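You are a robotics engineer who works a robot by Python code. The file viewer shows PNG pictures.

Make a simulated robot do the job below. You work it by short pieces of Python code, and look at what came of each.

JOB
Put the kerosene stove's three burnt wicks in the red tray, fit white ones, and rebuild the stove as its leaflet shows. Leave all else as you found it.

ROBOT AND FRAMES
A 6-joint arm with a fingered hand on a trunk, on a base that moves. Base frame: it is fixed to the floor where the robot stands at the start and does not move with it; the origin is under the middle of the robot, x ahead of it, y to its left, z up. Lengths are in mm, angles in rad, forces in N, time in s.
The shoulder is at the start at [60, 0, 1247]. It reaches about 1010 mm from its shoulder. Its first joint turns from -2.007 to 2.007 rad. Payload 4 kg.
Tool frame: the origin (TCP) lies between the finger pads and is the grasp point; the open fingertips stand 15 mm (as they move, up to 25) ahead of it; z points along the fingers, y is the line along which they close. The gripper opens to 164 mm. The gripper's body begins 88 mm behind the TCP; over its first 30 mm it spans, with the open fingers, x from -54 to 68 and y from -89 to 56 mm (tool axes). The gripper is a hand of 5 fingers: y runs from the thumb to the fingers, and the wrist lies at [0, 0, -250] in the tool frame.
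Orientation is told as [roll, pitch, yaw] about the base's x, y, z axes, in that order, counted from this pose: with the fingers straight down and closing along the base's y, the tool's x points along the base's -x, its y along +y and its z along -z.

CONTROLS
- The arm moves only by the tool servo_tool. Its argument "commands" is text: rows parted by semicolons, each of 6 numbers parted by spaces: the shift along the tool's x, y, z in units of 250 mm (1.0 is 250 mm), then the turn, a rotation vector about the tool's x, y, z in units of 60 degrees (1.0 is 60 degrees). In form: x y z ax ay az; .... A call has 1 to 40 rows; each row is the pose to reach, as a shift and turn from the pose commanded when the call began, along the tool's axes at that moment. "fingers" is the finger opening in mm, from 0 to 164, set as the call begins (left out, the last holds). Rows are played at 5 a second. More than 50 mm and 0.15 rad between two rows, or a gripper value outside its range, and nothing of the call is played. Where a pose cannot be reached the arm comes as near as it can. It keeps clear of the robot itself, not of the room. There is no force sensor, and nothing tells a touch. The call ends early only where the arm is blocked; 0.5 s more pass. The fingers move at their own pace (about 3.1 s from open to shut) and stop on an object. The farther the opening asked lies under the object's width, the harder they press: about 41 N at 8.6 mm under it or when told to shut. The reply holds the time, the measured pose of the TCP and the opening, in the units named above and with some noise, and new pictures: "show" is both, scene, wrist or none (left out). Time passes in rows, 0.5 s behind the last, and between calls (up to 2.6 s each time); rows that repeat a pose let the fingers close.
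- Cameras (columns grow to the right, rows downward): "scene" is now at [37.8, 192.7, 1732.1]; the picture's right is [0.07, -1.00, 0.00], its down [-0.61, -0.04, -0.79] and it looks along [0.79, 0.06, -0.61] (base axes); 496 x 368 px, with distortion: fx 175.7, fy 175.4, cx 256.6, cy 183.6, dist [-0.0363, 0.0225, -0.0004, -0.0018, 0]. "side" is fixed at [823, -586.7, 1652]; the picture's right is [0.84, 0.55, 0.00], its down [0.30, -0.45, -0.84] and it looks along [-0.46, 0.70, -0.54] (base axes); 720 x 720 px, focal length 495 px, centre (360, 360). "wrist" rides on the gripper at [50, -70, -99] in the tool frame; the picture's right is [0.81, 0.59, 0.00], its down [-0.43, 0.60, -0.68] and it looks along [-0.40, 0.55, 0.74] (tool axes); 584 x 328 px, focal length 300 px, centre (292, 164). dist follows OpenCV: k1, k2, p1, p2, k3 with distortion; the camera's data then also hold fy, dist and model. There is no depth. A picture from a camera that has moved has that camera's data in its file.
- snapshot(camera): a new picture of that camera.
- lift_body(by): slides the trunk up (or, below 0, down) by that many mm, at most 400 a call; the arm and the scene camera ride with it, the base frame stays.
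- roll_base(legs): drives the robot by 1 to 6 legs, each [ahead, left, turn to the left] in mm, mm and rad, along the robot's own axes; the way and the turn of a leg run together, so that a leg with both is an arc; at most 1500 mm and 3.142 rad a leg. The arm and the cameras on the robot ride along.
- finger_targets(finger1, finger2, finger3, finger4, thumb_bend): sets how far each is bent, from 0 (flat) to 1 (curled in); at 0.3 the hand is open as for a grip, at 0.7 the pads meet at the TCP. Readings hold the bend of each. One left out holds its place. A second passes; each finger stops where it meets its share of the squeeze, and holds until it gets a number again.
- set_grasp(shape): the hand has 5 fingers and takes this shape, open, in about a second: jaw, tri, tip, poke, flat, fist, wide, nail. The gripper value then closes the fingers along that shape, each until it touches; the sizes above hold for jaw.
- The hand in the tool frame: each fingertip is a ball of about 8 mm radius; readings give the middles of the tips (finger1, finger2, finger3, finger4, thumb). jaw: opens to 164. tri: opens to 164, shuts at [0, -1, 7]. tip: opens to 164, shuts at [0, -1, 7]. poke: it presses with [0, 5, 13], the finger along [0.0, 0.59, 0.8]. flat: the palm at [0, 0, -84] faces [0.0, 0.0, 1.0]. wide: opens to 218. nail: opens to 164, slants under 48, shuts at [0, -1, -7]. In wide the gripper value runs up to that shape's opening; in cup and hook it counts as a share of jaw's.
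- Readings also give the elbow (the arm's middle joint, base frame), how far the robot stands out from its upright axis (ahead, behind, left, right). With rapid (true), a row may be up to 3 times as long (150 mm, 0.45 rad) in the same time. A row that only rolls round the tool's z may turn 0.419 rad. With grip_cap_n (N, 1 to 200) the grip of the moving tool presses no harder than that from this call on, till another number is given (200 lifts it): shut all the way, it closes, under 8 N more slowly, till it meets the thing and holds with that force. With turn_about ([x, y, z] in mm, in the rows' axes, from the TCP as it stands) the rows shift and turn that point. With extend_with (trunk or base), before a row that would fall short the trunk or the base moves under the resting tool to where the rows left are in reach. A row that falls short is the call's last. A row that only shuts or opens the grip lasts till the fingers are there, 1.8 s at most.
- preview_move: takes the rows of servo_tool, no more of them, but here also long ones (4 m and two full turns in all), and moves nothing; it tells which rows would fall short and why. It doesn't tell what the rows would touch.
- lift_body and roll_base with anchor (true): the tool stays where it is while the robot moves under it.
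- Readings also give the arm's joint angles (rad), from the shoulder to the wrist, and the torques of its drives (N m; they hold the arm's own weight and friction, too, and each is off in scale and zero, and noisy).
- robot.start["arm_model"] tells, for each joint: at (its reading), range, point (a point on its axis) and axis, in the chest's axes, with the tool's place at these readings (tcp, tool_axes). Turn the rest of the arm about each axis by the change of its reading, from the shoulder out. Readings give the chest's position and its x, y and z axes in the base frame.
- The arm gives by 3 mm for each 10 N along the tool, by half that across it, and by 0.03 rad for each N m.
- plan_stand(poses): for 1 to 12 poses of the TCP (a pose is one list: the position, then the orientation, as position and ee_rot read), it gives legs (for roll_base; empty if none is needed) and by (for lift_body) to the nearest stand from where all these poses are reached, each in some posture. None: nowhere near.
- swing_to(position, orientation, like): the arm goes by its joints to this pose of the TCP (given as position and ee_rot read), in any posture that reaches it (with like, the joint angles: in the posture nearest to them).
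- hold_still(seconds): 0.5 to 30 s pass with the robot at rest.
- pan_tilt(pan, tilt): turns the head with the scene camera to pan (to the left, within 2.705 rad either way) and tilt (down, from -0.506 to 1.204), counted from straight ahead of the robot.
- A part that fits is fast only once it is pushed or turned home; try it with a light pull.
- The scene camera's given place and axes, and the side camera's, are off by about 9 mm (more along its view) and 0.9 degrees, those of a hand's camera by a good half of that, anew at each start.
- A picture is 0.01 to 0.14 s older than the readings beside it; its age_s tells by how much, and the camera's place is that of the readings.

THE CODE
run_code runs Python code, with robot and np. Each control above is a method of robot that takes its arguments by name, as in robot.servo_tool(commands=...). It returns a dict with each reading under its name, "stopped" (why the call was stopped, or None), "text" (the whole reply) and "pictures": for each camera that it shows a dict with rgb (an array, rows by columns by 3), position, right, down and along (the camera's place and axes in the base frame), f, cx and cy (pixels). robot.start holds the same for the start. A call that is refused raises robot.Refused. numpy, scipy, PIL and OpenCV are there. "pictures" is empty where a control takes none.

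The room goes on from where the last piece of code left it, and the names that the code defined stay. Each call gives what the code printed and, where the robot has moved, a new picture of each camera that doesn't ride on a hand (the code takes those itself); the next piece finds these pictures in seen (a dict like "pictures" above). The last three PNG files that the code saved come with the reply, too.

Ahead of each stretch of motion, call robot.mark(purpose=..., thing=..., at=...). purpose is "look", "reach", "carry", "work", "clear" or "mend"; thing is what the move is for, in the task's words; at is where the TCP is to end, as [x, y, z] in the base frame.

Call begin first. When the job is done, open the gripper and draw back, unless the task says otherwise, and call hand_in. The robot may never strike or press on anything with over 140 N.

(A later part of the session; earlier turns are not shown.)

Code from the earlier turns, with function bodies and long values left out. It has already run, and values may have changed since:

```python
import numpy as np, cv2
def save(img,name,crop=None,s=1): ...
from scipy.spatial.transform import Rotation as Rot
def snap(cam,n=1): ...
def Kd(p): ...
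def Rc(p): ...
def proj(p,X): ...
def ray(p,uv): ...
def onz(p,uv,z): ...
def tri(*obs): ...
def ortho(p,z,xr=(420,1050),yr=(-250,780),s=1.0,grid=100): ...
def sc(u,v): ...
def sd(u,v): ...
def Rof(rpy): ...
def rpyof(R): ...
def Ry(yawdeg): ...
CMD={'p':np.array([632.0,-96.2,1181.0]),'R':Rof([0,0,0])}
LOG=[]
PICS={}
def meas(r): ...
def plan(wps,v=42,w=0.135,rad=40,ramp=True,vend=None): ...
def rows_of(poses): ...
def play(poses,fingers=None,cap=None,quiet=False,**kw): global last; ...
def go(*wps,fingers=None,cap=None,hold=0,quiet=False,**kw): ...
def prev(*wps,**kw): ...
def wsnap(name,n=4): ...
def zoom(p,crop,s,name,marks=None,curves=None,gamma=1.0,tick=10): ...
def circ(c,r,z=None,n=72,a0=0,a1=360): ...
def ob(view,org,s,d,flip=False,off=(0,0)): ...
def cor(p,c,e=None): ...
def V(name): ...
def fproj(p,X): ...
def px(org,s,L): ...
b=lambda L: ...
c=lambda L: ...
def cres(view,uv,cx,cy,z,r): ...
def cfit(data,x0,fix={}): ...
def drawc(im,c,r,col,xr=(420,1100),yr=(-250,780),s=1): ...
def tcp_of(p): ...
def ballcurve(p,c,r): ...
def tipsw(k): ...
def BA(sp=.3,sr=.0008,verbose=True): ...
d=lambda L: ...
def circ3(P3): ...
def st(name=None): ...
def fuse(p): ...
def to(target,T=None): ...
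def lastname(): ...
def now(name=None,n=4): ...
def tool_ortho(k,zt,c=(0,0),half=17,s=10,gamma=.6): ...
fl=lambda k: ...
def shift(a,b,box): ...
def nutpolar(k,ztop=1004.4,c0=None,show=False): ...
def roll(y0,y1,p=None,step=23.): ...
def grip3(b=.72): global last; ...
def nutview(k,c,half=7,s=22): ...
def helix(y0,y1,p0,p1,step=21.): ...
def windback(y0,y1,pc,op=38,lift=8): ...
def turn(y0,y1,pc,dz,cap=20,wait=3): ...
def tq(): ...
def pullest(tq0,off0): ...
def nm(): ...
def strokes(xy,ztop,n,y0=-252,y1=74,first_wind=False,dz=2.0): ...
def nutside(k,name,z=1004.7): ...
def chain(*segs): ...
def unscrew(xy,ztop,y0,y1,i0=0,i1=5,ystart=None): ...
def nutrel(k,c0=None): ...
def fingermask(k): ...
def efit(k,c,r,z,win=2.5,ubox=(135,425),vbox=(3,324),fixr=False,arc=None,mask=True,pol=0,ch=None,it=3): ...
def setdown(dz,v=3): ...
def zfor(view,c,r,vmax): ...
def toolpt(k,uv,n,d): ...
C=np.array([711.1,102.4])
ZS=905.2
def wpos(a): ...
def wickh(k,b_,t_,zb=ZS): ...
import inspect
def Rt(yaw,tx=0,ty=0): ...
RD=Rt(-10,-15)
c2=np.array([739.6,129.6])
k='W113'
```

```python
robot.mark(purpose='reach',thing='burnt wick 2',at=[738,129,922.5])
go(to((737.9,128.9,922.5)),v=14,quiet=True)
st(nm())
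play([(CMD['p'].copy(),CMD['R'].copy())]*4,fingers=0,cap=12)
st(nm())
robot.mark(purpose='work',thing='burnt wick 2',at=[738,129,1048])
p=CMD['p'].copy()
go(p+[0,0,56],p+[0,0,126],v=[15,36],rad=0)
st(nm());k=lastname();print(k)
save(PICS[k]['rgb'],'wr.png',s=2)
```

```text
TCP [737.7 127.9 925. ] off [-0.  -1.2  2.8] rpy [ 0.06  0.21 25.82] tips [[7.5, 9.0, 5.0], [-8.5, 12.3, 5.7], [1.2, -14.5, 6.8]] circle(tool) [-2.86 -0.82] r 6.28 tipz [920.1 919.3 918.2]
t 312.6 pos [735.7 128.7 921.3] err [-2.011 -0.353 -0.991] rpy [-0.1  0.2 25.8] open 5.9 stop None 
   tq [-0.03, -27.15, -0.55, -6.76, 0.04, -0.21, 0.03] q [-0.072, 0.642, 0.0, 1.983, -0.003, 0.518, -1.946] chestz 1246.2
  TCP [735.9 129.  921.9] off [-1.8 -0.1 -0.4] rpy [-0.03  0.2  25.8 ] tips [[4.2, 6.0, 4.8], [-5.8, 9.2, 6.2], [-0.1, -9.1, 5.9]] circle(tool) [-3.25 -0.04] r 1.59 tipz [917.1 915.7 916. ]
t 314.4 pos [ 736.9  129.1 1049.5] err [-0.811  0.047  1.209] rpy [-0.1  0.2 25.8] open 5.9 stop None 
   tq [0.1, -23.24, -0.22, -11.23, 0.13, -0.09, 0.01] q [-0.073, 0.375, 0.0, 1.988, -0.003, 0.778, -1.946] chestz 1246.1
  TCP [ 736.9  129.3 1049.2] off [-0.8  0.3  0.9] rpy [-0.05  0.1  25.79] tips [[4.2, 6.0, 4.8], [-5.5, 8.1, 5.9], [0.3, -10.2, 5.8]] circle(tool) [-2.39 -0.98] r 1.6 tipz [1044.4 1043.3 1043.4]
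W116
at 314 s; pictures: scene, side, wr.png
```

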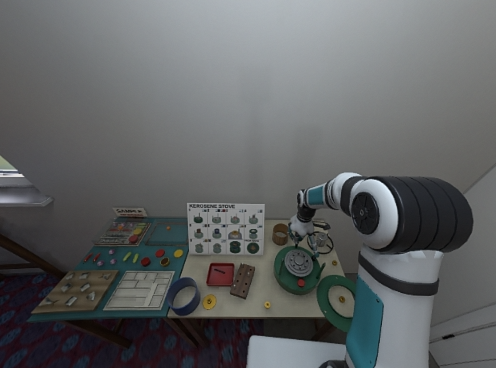

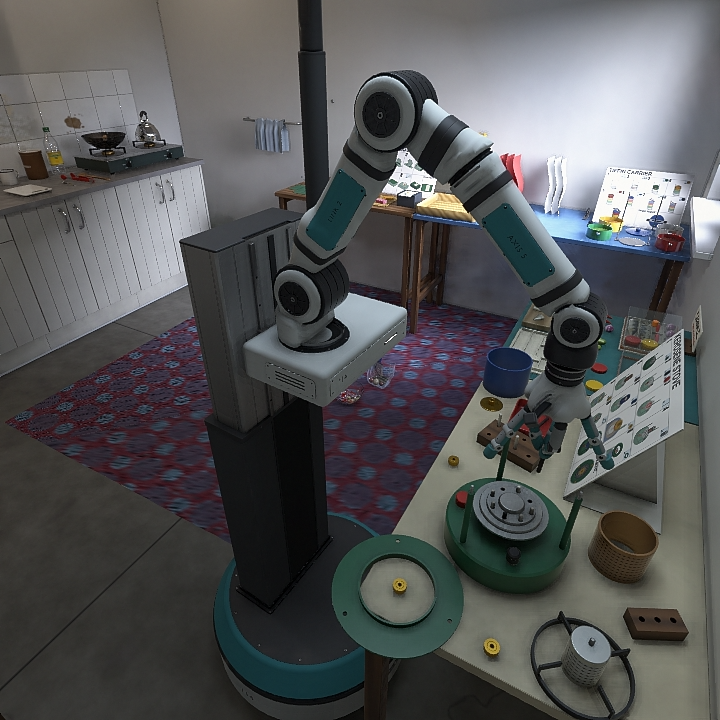

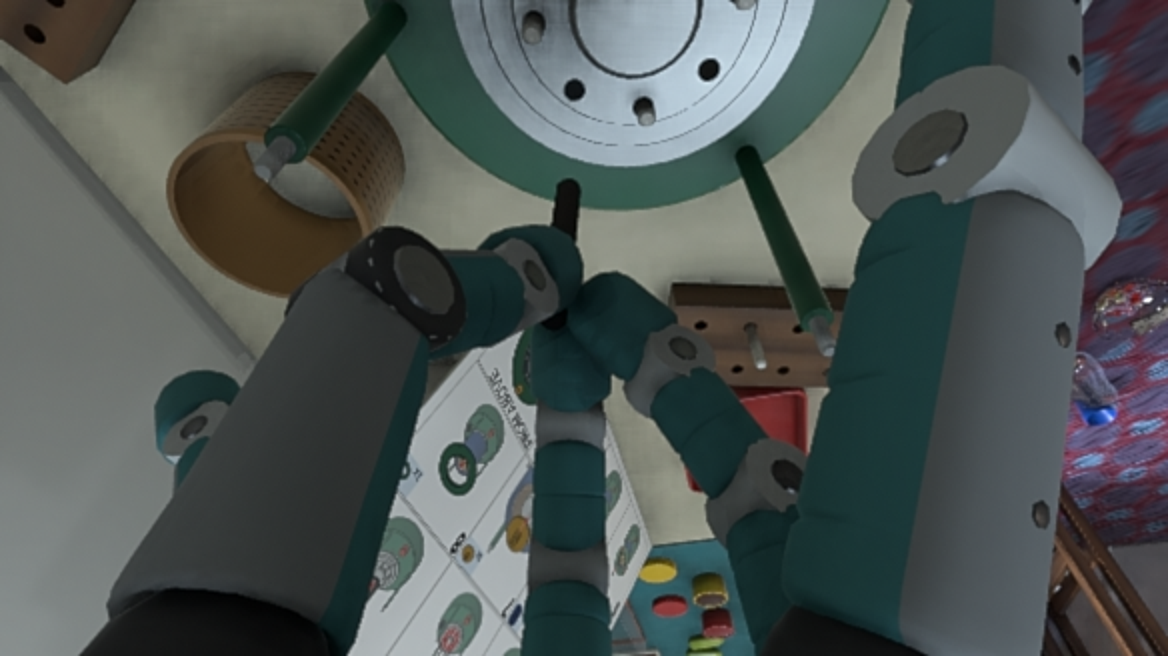

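```python
robot.mark(purpose='carry',thing='burnt wick 2 to the red tray',at=[646,484,868])
go(((725,240,1048),14),((654,478,965),Rt(-8,-11)),((646,484,868.5),RD),v=[42,46,30],rad=[40,45])
st(nm());k=lastname();print(k)
save(PICS[k]['rgb'],'wr.png',s=2)
```

```text
t 317.4 pos [643.9 482.4 868. ] err [-2.1 -1.6 -0.5] rpy [-14.8  -2.5  -9.5] open 5.6 stop None 
   tq [0.2, -35.18, -0.33, -8.28, -0.16, 0.11, 0.06] q [-0.869, 0.984, 0.0, 1.506, -0.22, 0.86, -0.368] chestz 1247.4
  TCP [643.5 483.1 867.9] off [-2.5 -0.9 -0.6] rpy [-14.68  -2.56  -9.46] tips [[4.5, 3.8, 4.2], [-7.6, 6.3, 6.4], [0.3, -10.2, 5.8]] circle(tool) [-2.92 -1.6 ] r 1.18 tipz [862.7 860.5 864.9]
W117
at 317 s; pictures: scene, side, wr.png
```

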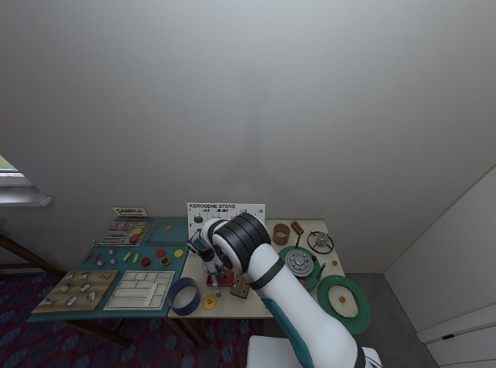

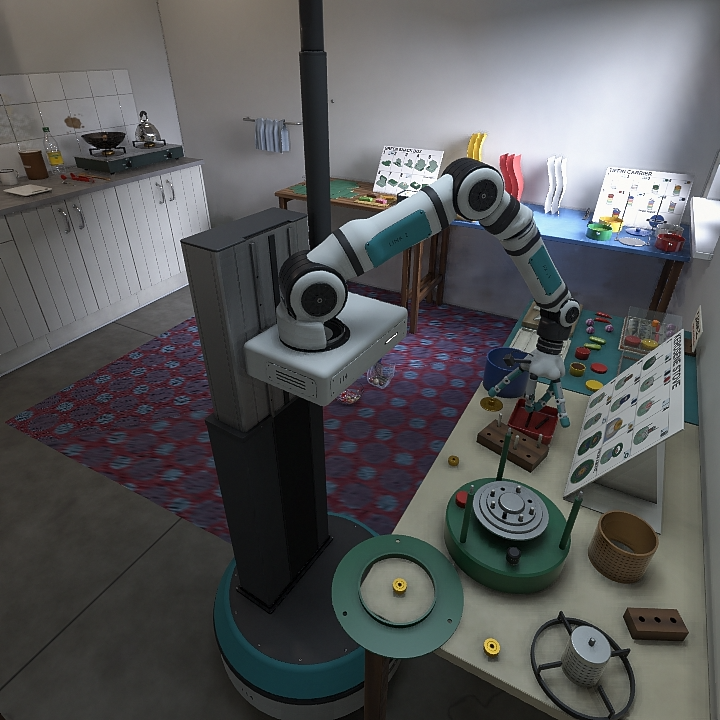

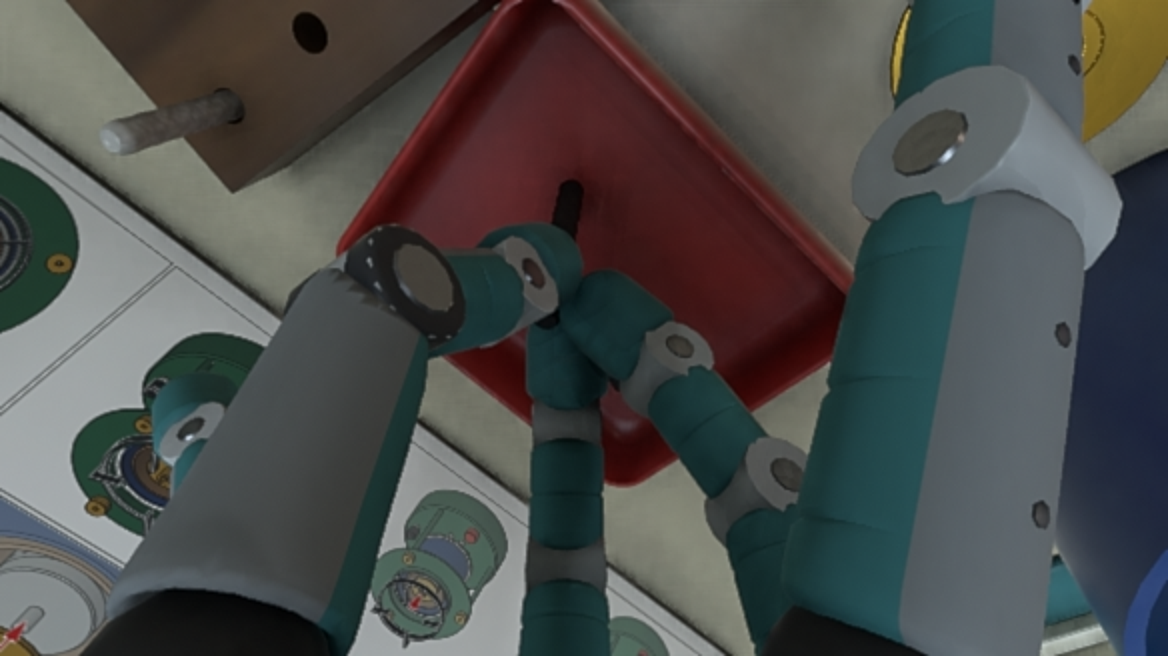

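```python
robot.mark(purpose='clear',thing='burnt wick 2',at=[646,484,900])
play([(CMD['p'].copy(),CMD['R'].copy())]*2,fingers=13.5,quiet=True)
robot.mark(purpose='reach',thing='burnt wick 3',at=[710,64,952])
c3=np.array([711.0,64.6])
go(((650,480,965),Rt(-14,-10)),((700,290,1050),-52),((*c3,1050),-95),((*c3,953),-95),v=[34,46,44,34],rad=[45,60,22])
st(nm());k=lastname();print(k)
save(PICS[k]['rgb'],'wr.png',s=2)
PICS['Sb']=snap('side',6)
zoom(V('Sb'),(440,380,610,580),5,'side.png',gamma=.7);
```

```text
t 323.1 pos [708.6  62.6 952.9] err [-2.4 -2.  -0.1] rpy [ -0.1  -0.2 -94.8] open 14.2 stop None 
   tq [0.2, -24.91, -0.66, -8.66, 0.05, -0.18, 0.02] q [0.068, 0.525, 0.0, 2.086, -0.005, 0.532, 0.021] chestz 1248.4
  TCP [708.2  62.7 952.6] off [-2.8 -1.9 -0.4] rpy [ -0.12  -0.22 -94.82] tips [[7.8, 10.7, 7.4], [-9.3, 12.0, 6.2], [0.4, -13.8, 5.8]] circle(tool) [-1.6   0.17] r 6.11 tipz [945.2 946.4 946.9]
W118
at 323 s; pictures: scene, side, wr.png, side.png
```

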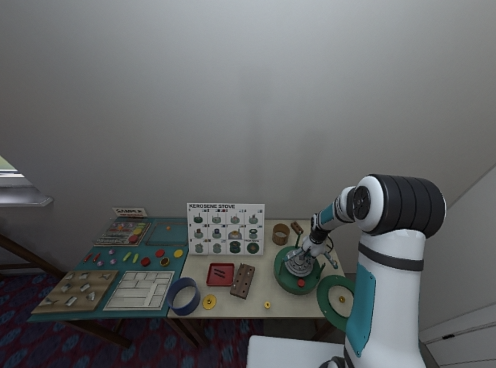

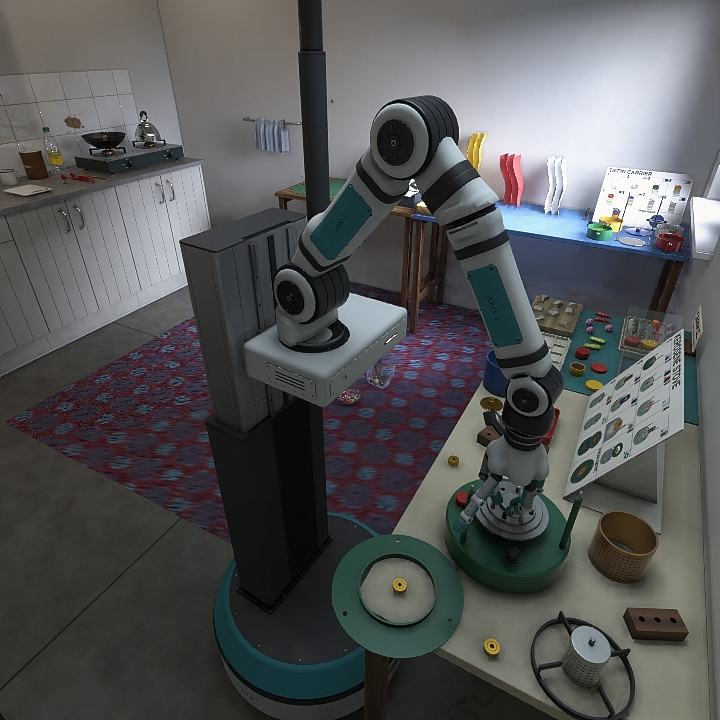

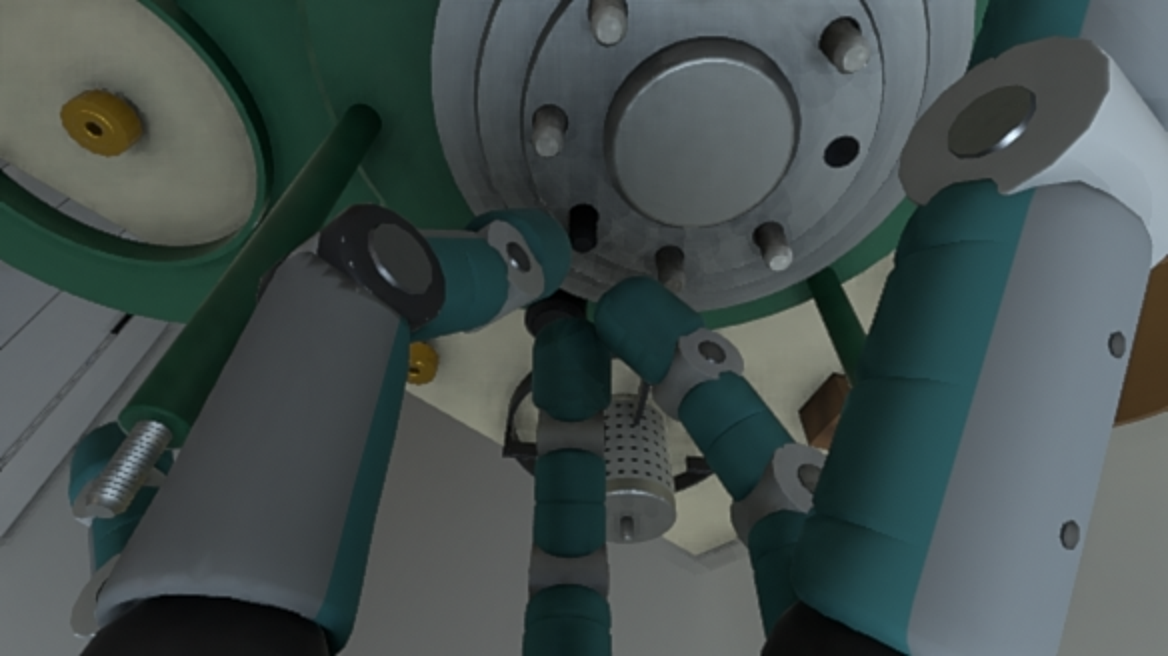

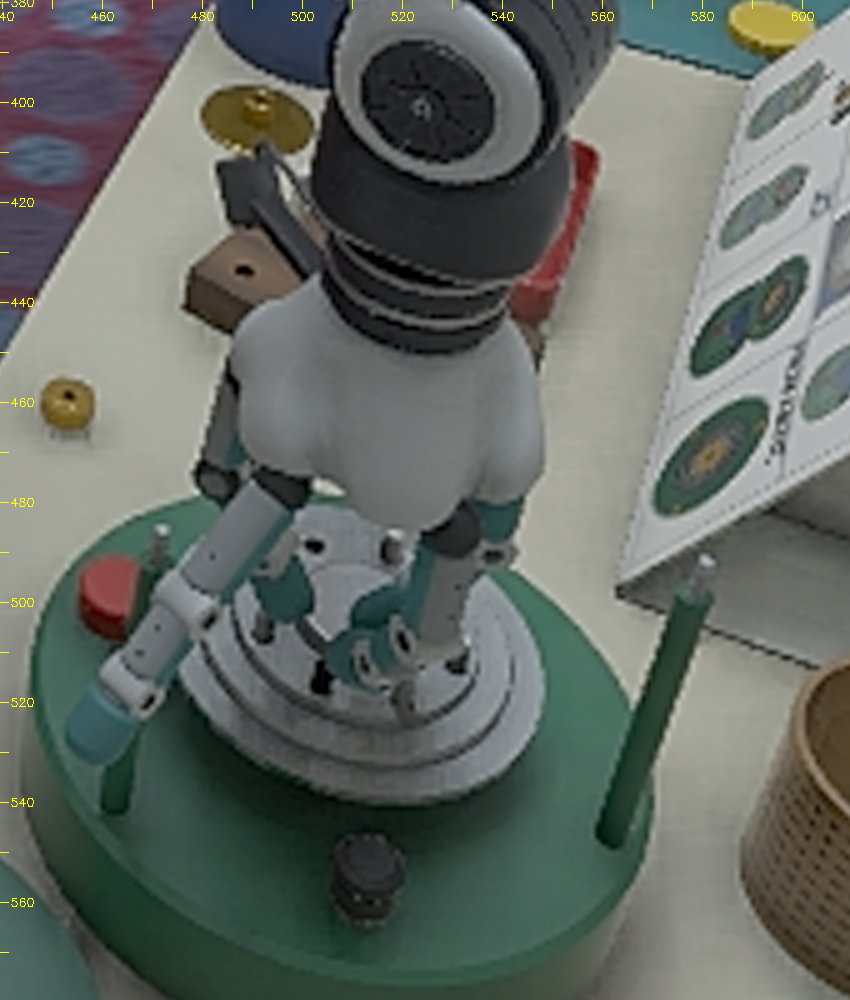

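```python
k='W118'
zoom(V(k),(250,0,450,150),6,'wr.png',gamma=.5,curves=[np.array([wpos(a) for a in range(0,360,45)])]);
print(efit(k,C,22.3,911))
print('hole2',onz(V(k),(420.5,75.5),ZS))
print('base',onz(V(k),(291.5,108),ZS),'top',onz(V(k),(291.3,119.5),917))
```

```text
(array([711.26, 102.9 , 911.  ]), np.float64(22.13), 0.09, 162)
hole2 [737.769 129.344 905.2  ]
base [709.419  65.632 905.2  ] top [709.237  65.778 917.   ]
at 323 s; pictures: wr.png
```

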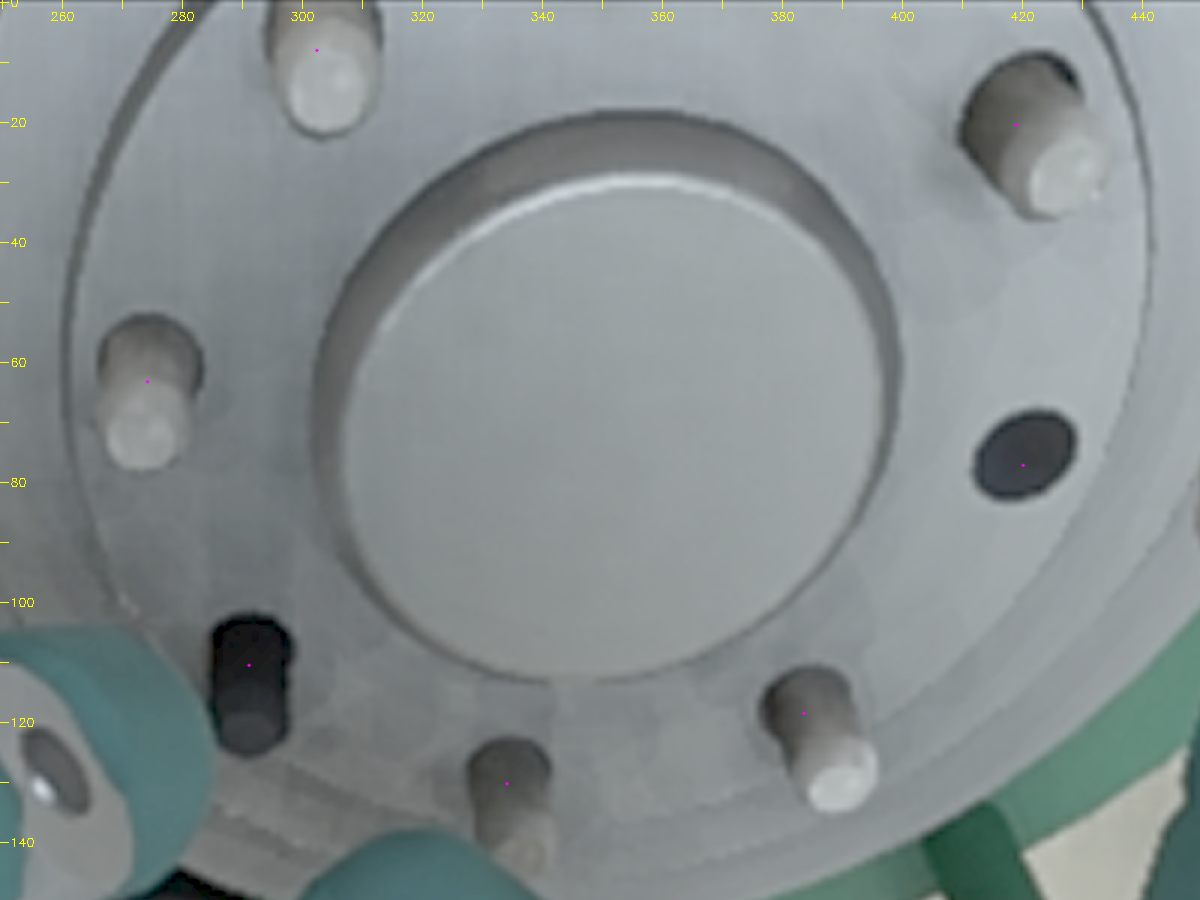

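```python
robot.mark(purpose='reach',thing='burnt wick 3',at=[710,65,922.5])
t_=to((709.7,65.0,922.3))
go(np.r_[t_[:2],940],t_,v=12,rad=5,quiet=True)
st(nm())
play([(CMD['p'].copy(),CMD['R'].copy())]*4,fingers=0,cap=12)
st(nm())
robot.mark(purpose='work',thing='burnt wick 3',at=[710,65,1050])
p=CMD['p'].copy()
go(p+[0,0,56],p+[0,0,126],v=[15,36],rad=0)
st(nm());k=lastname();print(k)
save(PICS[k]['rgb'],'wr.png',s=2)
```

```text
TCP [710.8  65.9 923.9] off [-1.7 -0.9  1.2] rpy [ -0.01  -0.23 -94.77] tips [[8.0, 9.5, 5.6], [-9.3, 12.0, 6.2], [0.4, -13.8, 5.8]] circle(tool) [-2.21 -0.06] r 5.99 tipz [918.2 917.7 918.1]
t 325.8 pos [712.8  67.  922.8] err [0.337 0.143 0.139] rpy [  0.   -0.2 -94.8] open 5.3 stop None 
   tq [0.61, -24.08, -0.44, -6.21, -0.21, -0.06, 0.11] q [0.059, 0.6, 0.0, 2.066, -0.005, 0.475, 0.028] chestz 1248.3
  TCP [712.6  66.5 923.6] off [ 0.1 -0.4  0.9] rpy [ -0.01  -0.22 -94.78] tips [[3.9, 5.9, 6.1], [-5.6, 8.4, 5.9], [0.5, -9.3, 5.2]] circle(tool) [-2.88 -0.56] r 1.37 tipz [917.4 917.7 918.4]
t 327.7 pos [ 712.8   67.  1048.6] err [ 0.337  0.143 -0.061] rpy [  0.   -0.2 -94.8] open 4.6 stop None 
   tq [0.04, -22.1, -0.38, -10.69, 0.08, -0.04, 0.06] q [0.059, 0.321, 0.0, 2.072, -0.003, 0.75, 0.026] chestz 1248.4
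  TCP [ 712.5   67.  1048.7] off [0.  0.2 0.1] rpy [ -0.03  -0.21 -94.79] tips [[4.8, 4.3, 5.4], [-6.4, 8.0, 5.3], [0.5, -10.1, 5.8]] circle(tool) [-3.21 -1.15] r 1.69 tipz [1043.3 1043.4 1042.9]
W121
at 328 s; pictures: scene, side, wr.png
```

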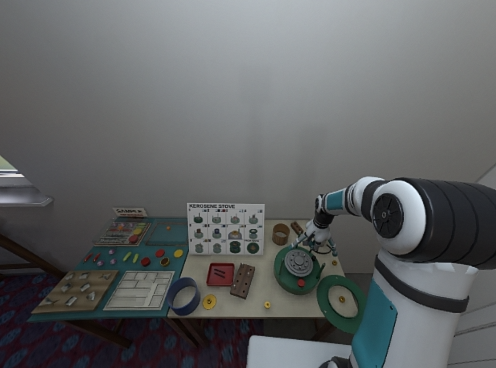

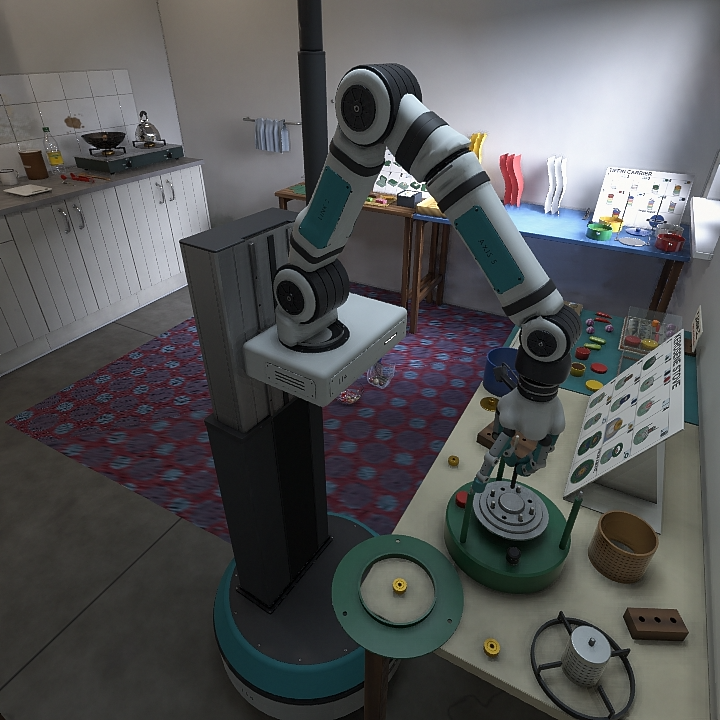

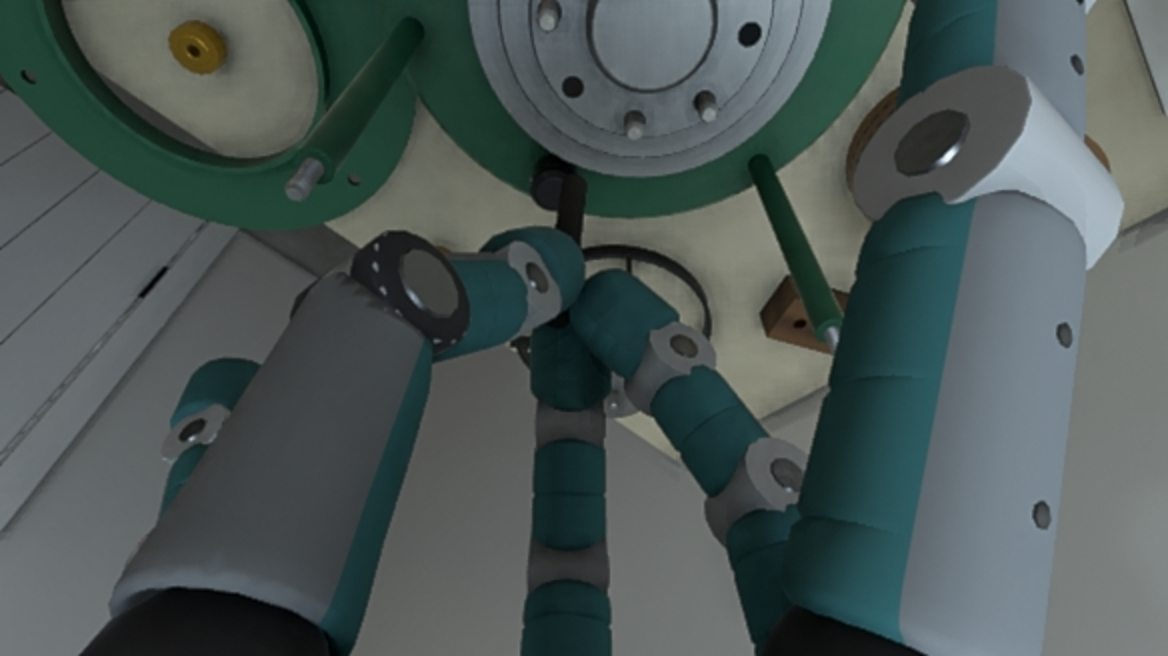

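```python
robot.mark(purpose='carry',thing='burnt wick 3 to the red tray',at=[627,484,868])
go(((712,250,1050),-56),((638,478,965),Rt(-14,-11)),((627,484,868.5),RD),v=[42,46,30],rad=[40,45])
st(nm());k=lastname();print(k)
save(PICS[k]['rgb'],'wr.png',s=2)
PICS['Sc']=snap('side',10)
zoom(V('Sc'),(465,390,565,480),10,'side.png',gamma=.7);
```

```text
t 331.1 pos [624.6 484.4 868.6] err [-2.4  0.4  0.1] rpy [-14.7  -2.4  -9.9] open 4.6 stop None 
   tq [0.56, -34.57, -0.59, -7.98, 0.02, 0.12, -0.03] q [-0.894, 0.958, 0.0, 1.557, -0.216, 0.841, -0.339] chestz 1246.9
  TCP [624.7 484.2 869.6] off [-2.3  0.2  1.1] rpy [-14.65  -2.54  -9.91] tips [[4.9, 3.7, 4.8], [-7.2, 8.2, 6.0], [0.5, -10.1, 5.8]] circle(tool) [-3.78 -1.13] r 1.94 tipz [863.8 862.  866.5]
W122
at 331 s; pictures: scene, side, wr.png, side.png
```

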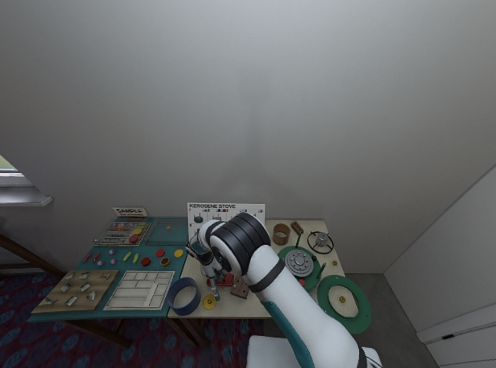

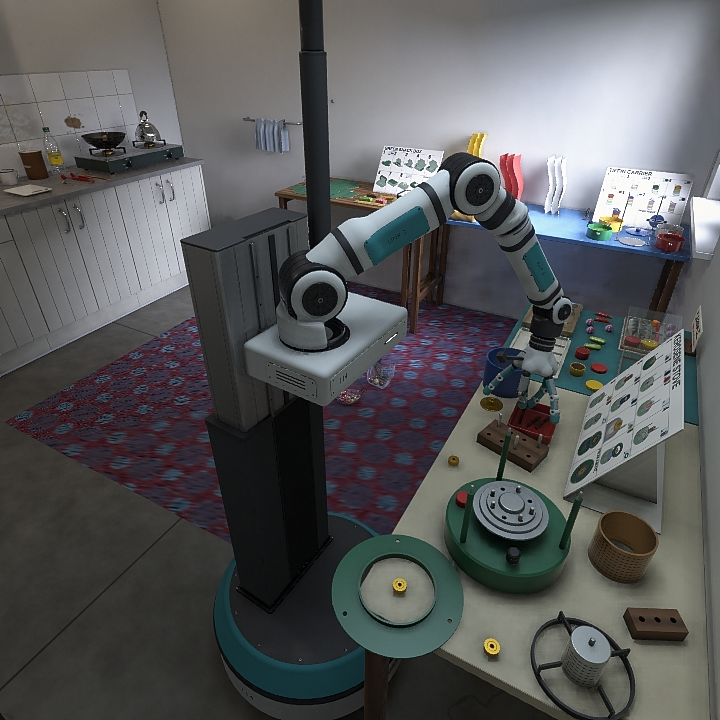

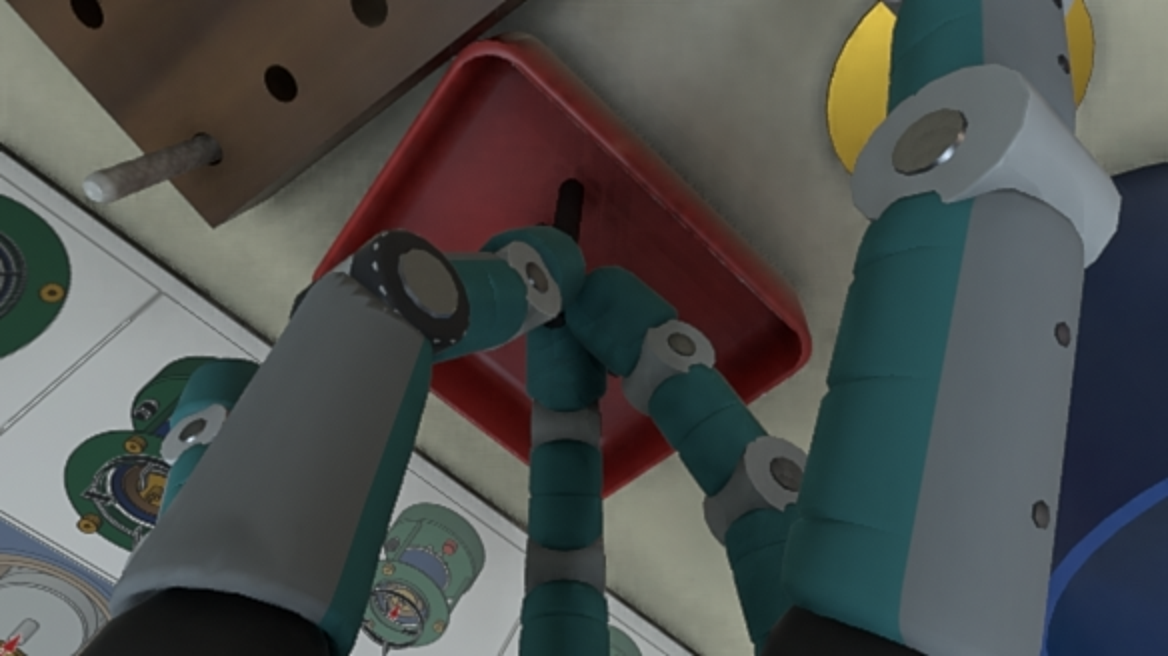

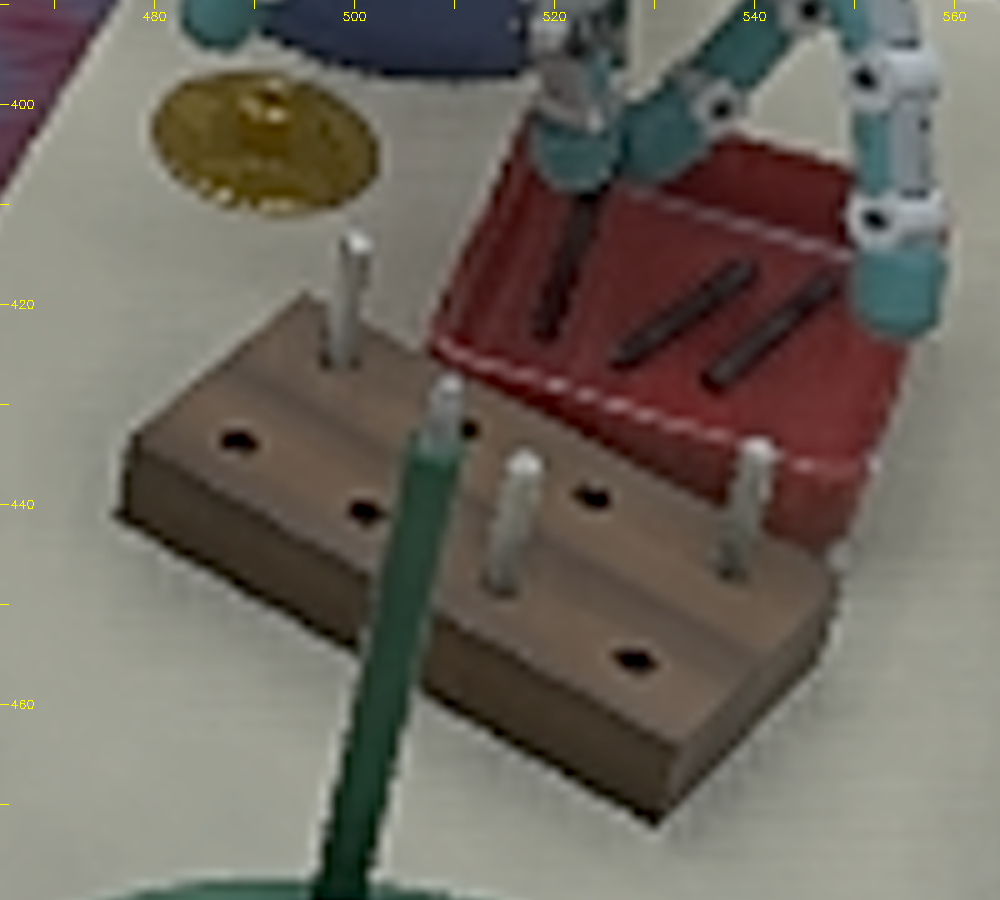

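```python
S=V('Sc')
print('A top',tri((V('W122'),(46.5,94.0)),(V('W117'),(56.5,68.5)),(V('W112'),(72,32)),(S,(540.4,434.3))))
print('A base',tri((V('W122'),(101,74.5)),(V('W117'),(113,52.5)),(V('W112'),(130,22.5)),(S,(537.8,446.6))))
print('hole',tri((V('W122'),(140.3,41.3)),(V('W117'),(155,16.2)),(S,(524,439.2))))
for uv in [(498.5,425.7),(514.6,448.4),(537.8,446.6),(488.5,433.7),(501.3,440.7),(528.2,455.6),(524,439.2),(511,432.5)]: print(uv,onz(S,uv,823).round(1))
for uv in [(500.3,413.4),(517.1,435.4),(540.4,434.3)]: print(uv,onz(S,uv,862).round(1))
for uv in [(140.3,41.3),(43,5),(185,4.5),(108,113)]: print(uv,onz(V('W122'),uv,823).round(1))
for uv in [(495,418.8),(477.5,433.2),(532.5,464),(548.3,447.6)]: print('corner',uv,onz(S,uv,823).round(1))
```

```text
A top (array([693.599, 382.531, 862.748]), [array([-0.1,  0.5]), array([1.2, 0.8]), array([-1.2, -1.2]), array([-0.1,  0. ])])
A base (array([694.783, 382.552, 824.349]), [array([0.4, 0.4]), array([1. , 0.8]), array([-1.6, -0.7]), array([-0.2,  0. ])])
hole (array([658.925, 390.484, 824.259]), [array([-1.1,  0.4]), array([1.1, 0.1]), array([-0.1,  0. ])])
(498.5, 425.7) [588.9 406.7 823. ]
(514.6, 448.4) [650.2 347.8 823. ]
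(537.8, 446.6) [694.8 384.5 823. ]
(488.5, 433.7) [578.8 363.8 823. ]
(501.3, 440.7) [614.2 356.5 823. ]
(528.2, 455.6) [685.  341.4 823. ]
(524, 439.2) [658.8 392.2 823. ]
(511, 432.5) [624.  398.8 823. ]
(500.3, 413.4) [587.3 407.  862. ]
(517.1, 435.4) [648.8 349.7 862. ]
(540.4, 434.3) [693.6 383.7 862. ]
(140.3, 41.3) [659.1 390.4 823. ]
(43, 5) [685.6 339.8 823. ]
(185, 4.5) [624.5 398.8 823. ]
(108, 113) [716.8 396.4 823. ]
corner (495, 418.8) [571.8 428.  823. ]
corner (477.5, 433.2) [555.2 350.6 823. ]
corner (532.5, 464) [701.8 319.6 823. ]
corner (548.3, 447.6) [716.9 394.8 823. ]
at 331 s; pictures: none, as the robot has not moved
```

```python
print(len(LOG))
prev=None
for i,(c,r) in enumerate(LOG[-75:]):
    p,R=meas(r)
    d=(c[0]-prev) if prev is not None else np.zeros(3);prev=c[0]
    print(i,r['time'],'cmd',c[0].round(0),'d',d.round(1),'err',(p-c[0]).round(1),'rot',np.degrees(Rot.from_matrix(R@c[1].T).as_rotvec()).round(1),'chest',r['chest position'],'op',r['opening'])
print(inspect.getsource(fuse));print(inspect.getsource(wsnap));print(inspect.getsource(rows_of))
```

```text
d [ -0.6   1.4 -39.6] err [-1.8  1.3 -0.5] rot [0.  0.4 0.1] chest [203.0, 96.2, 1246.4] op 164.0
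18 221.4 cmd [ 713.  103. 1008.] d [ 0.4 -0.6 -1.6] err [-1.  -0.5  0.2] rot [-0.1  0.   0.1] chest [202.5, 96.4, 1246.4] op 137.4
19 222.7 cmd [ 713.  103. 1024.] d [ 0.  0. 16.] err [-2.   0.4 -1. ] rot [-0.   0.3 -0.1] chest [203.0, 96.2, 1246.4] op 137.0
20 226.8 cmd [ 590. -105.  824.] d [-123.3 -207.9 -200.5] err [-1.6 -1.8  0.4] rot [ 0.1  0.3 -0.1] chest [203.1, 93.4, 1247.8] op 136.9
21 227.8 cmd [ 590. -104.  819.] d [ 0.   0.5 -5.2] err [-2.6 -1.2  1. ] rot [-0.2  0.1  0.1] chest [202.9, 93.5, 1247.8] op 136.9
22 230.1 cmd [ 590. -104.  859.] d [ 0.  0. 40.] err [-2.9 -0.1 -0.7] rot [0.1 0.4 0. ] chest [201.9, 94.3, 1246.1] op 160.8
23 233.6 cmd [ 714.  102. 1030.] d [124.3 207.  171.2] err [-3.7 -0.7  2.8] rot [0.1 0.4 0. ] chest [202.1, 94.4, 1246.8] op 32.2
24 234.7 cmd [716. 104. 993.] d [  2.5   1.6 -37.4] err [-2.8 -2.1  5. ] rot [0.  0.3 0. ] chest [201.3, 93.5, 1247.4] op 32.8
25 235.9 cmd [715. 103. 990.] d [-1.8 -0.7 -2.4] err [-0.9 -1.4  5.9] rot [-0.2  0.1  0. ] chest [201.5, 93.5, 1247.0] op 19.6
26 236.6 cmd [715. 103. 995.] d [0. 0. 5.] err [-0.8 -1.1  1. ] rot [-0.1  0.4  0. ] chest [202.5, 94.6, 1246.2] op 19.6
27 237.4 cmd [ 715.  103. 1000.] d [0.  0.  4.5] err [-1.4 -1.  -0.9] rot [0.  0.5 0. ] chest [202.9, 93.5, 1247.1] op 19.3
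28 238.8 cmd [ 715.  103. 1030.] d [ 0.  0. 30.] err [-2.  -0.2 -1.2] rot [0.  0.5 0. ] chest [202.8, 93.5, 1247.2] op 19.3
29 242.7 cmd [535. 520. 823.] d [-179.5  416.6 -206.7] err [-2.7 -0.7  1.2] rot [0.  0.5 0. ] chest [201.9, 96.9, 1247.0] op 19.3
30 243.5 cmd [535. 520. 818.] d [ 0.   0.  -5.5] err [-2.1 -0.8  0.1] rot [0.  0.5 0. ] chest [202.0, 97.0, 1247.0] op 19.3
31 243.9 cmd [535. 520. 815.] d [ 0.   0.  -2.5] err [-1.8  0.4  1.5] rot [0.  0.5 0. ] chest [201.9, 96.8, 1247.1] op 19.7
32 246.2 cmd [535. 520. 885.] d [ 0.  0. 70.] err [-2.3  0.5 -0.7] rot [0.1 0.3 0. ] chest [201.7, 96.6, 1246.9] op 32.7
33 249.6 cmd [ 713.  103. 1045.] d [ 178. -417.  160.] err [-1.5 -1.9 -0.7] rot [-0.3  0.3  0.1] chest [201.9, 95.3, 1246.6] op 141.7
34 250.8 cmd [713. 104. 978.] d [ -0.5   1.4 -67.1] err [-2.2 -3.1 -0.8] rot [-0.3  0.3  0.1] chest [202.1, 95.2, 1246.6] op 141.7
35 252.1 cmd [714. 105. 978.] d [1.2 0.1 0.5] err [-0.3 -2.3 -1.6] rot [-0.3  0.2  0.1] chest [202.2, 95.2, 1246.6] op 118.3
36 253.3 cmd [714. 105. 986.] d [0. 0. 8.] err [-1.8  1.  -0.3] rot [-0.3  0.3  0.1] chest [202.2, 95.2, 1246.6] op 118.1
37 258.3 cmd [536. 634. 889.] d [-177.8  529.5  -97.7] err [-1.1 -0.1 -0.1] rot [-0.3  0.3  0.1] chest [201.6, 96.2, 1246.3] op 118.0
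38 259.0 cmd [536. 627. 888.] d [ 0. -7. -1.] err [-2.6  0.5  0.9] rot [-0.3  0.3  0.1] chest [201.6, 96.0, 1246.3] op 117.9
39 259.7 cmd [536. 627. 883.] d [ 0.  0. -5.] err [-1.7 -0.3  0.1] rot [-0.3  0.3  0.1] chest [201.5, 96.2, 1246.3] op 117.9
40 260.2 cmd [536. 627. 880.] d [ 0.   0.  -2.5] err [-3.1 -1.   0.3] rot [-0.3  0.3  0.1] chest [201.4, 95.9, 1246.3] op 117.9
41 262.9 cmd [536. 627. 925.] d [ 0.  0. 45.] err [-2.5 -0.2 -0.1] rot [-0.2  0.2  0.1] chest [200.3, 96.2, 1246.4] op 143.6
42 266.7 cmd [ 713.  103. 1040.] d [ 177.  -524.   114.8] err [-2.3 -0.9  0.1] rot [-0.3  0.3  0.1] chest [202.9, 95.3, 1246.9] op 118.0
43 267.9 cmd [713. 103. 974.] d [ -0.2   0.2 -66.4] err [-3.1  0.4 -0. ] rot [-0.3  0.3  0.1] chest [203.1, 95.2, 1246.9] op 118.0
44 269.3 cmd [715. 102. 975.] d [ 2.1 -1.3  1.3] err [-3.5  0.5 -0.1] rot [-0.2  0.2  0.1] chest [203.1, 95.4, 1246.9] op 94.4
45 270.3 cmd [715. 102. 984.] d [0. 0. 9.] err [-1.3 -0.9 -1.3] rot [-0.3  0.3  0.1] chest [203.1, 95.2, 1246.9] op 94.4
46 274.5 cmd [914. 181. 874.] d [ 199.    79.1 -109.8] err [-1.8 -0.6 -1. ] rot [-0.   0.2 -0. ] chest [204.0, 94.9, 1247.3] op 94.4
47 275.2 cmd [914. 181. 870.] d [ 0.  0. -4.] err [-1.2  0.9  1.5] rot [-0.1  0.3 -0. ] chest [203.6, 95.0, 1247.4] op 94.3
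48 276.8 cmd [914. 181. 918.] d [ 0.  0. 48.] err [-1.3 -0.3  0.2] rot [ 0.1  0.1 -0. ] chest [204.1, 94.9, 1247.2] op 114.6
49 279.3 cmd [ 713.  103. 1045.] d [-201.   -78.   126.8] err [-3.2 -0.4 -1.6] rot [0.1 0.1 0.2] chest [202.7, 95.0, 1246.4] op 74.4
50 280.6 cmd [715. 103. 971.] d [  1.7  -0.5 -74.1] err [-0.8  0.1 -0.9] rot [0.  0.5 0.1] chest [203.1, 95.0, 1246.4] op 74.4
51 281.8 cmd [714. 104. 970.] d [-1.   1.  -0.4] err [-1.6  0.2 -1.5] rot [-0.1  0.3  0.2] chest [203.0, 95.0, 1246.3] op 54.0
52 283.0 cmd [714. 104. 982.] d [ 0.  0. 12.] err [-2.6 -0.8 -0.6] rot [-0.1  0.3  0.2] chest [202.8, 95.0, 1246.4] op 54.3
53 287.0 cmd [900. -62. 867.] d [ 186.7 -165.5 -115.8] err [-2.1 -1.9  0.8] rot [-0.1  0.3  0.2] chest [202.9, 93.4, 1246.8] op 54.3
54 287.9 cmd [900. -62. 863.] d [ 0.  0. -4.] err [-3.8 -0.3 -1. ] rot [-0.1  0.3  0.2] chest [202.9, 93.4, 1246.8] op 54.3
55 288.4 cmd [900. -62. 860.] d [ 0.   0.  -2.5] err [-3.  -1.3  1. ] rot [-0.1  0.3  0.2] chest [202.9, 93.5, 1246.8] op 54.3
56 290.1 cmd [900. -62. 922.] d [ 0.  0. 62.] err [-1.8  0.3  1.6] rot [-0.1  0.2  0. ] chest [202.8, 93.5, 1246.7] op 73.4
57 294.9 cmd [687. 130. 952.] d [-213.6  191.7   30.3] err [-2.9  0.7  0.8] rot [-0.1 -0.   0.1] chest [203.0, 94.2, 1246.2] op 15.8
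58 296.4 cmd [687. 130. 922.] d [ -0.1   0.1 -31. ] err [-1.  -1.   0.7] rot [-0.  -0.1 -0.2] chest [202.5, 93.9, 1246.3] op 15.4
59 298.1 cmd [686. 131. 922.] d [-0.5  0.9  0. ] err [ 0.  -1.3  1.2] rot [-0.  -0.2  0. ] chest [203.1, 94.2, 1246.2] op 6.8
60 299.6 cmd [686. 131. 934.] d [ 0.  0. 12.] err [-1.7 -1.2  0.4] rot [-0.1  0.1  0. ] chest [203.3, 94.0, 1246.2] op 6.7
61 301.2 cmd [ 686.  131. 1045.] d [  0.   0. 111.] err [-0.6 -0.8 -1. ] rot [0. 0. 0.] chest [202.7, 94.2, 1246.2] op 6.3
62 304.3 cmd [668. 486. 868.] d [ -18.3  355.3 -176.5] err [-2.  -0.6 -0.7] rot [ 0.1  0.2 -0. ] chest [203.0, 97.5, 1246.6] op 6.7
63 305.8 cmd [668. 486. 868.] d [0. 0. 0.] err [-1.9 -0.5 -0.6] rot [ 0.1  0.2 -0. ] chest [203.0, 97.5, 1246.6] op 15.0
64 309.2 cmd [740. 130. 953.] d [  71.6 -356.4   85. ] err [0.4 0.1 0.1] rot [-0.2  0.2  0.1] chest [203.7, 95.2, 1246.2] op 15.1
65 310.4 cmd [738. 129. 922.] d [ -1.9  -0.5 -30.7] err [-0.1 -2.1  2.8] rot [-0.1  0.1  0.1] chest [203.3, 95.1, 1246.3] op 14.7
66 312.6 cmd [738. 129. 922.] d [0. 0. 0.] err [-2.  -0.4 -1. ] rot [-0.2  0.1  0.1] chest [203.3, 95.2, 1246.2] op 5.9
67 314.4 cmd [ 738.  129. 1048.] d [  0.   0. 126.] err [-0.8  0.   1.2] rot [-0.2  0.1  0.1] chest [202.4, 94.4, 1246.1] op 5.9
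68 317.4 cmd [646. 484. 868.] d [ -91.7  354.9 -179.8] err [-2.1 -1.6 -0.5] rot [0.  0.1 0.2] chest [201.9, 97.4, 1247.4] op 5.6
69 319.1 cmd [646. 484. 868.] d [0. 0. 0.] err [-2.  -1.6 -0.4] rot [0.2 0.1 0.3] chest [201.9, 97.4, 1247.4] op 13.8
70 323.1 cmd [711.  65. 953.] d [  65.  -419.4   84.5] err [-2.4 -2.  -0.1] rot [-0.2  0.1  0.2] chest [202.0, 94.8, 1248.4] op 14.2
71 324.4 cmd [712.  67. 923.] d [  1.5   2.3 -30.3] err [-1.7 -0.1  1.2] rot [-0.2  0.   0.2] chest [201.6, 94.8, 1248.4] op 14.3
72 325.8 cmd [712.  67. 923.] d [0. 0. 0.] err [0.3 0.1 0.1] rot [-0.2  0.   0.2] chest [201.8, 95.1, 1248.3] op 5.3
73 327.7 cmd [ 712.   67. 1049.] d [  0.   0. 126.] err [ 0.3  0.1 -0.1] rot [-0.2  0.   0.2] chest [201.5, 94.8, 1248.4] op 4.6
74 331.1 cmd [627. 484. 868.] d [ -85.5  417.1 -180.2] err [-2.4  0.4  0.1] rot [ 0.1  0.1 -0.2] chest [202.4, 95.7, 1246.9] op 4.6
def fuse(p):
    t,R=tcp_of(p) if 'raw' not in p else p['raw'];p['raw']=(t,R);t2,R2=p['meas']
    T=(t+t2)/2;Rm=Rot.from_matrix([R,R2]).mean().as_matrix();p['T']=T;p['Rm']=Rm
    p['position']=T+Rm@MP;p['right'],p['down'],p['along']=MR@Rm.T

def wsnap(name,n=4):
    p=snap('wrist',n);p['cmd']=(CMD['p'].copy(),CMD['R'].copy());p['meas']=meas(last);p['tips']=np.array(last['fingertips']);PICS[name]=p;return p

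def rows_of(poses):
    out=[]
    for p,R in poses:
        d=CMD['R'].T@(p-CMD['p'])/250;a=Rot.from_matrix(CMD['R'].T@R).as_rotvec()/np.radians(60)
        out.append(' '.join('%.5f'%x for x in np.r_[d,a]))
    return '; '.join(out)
at 331 s; pictures: none, as the robot has not moved
```

```python
from scipy.optimize import least_squares
def holefit(k,c,z=ZS,r=4.3,win=2.0):
    return efit(k,c,r,z,win=win,ch=0,pol=1,mask=False,ubox=(0,584),vbox=(1,327))
H1=np.array([684.4,130.1]);H2=np.array([737.8,129.2]);H3=np.array([709.9,65.0])
for k in ['W111','W113','W114','W115','W116','W118','W119','W120','W121']:
    P_=PICS[k];off=P_['T']-P_['cmd'][0]
    s=k+' off '+str(off.round(1))+' raw '+str((P_['raw'][0]-P_['cmd'][0]).round(1))
    for n,H in (('H1',H1),('H2',H2),('H3',H3)):
        uv=fproj(V(k),np.r_[H,ZS])[0]
        if not(8<uv[0]<440 and 8<uv[1]<200): continue
        if (n=='H2' and int(k[1:])<116) or (n=='H3' and int(k[1:])<121): continue
        try:
            c,r,e,m=holefit(k,H);s+=' | %s %s r%.2f e%.2f n%d trueoff %s'%(n,c[:2],r,e,m,(off[:2]+H-c[:2]).round(1))
        except Exception as ex: pass
    print(s)
```

```text
W111 off [-0.8 -0.1 -1. ] raw [-1.1  0.6 -0.9] | H1 [684.2  130.33] r4.27 e0.07 n180 trueoff [-0.6 -0.4]
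W113 off [ 0.2 -0.2  0.2] raw [-0.  -0.4  0.3] | H1 [684.72 130.23] r4.32 e0.06 n180 trueoff [-0.1 -0.3]
W114 off [-0.  -1.2  2.8] raw [ 0.  -0.3  2.7] | H1 [684.71 129.45] r4.39 e0.05 n180 trueoff [-0.4 -0.5]
W115 off [-1.8 -0.1 -0.4] raw [-1.5  0.2  0.3] | H1 [685.02 129.19] r4.32 e0.06 n180 trueoff [-2.4  0.8]
W116 off [-0.8  0.3  0.9] raw [-0.7  0.5  0.6] | H1 [684.28 130.28] r4.17 e0.09 n180 trueoff [-0.7  0.1] | H2 [737.79 129.01] r4.21 e0.09 n180 trueoff [-0.8  0.5]
W118 off [-2.8 -1.9 -0.4] raw [-3.1 -1.7 -0.6] | H2 [737.75 129.25] r4.38 e0.06 n180 trueoff [-2.7 -1.9]
W119 off [-1.7 -0.9  1.2] raw [-1.7 -1.8  1.2] | H2 [737.78 128.97] r4.44 e0.07 n180 trueoff [-1.7 -0.7]
W120 off [ 0.1 -0.4  0.9] raw [-0.  -0.9  1.6] | H2 [738.99 128.88] r4.40 e0.06 n130 trueoff [-1.  -0.1]
W121 off [0.  0.2 0.1] raw [-0.3  0.2  0.2] | H2 [738.67 129.89] r4.31 e0.08 n180 trueoff [-0.9 -0.5] | H3 [710.32  66.04] r4.33 e0.06 n180 trueoff [-0.4 -0.9]
at 331 s; pictures: none, as the robot has not moved
```

```python
robot.mark(purpose='clear',thing='burnt wick 3',at=[627,484,900])
play([(CMD['p'].copy(),CMD['R'].copy())]*2,fingers=17,quiet=True)
robot.mark(purpose='reach',thing='white wick 1',at=[588,406,897])
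go(((627,486,915),Rt(-3,-11)),((590,406.5,918),22),((590,406.5,897),25.7),v=[24,34,20],rad=[25,12])
st(nm());k=lastname();print(k)
save(PICS[k]['rgb'],'wr.png',s=2)
PICS['Sd']=snap('side',10)
zoom(V('Sd'),(455,370,565,480),9,'side.png',gamma=.7);
```

```text
t 334.8 pos [589.2 405.9 896.3] err [-0.8 -0.6 -0.7] rpy [-0.2  0.  25.7] open 17.0 stop None 
   tq [-0.15, -28.08, -0.41, -6.2, -0.01, -0.14, 0.02] q [-0.759, 0.665, 0.0, 2.049, -0.002, 0.426, -1.257] chestz 1246.3
  TCP [589.2 405.7 896.7] off [-0.8 -0.8 -0.3] rpy [-0.16  0.05 25.58] tips [[9.2, 12.8, 6.7], [-9.4, 13.1, 5.7], [-0.4, -16.3, 6.9]] circle(tool) [-0.31 -0.2 ] r 8.1 tipz [889.9 890.9 889.8]
W123
at 335 s; pictures: scene, side, wr.png, side.png
```

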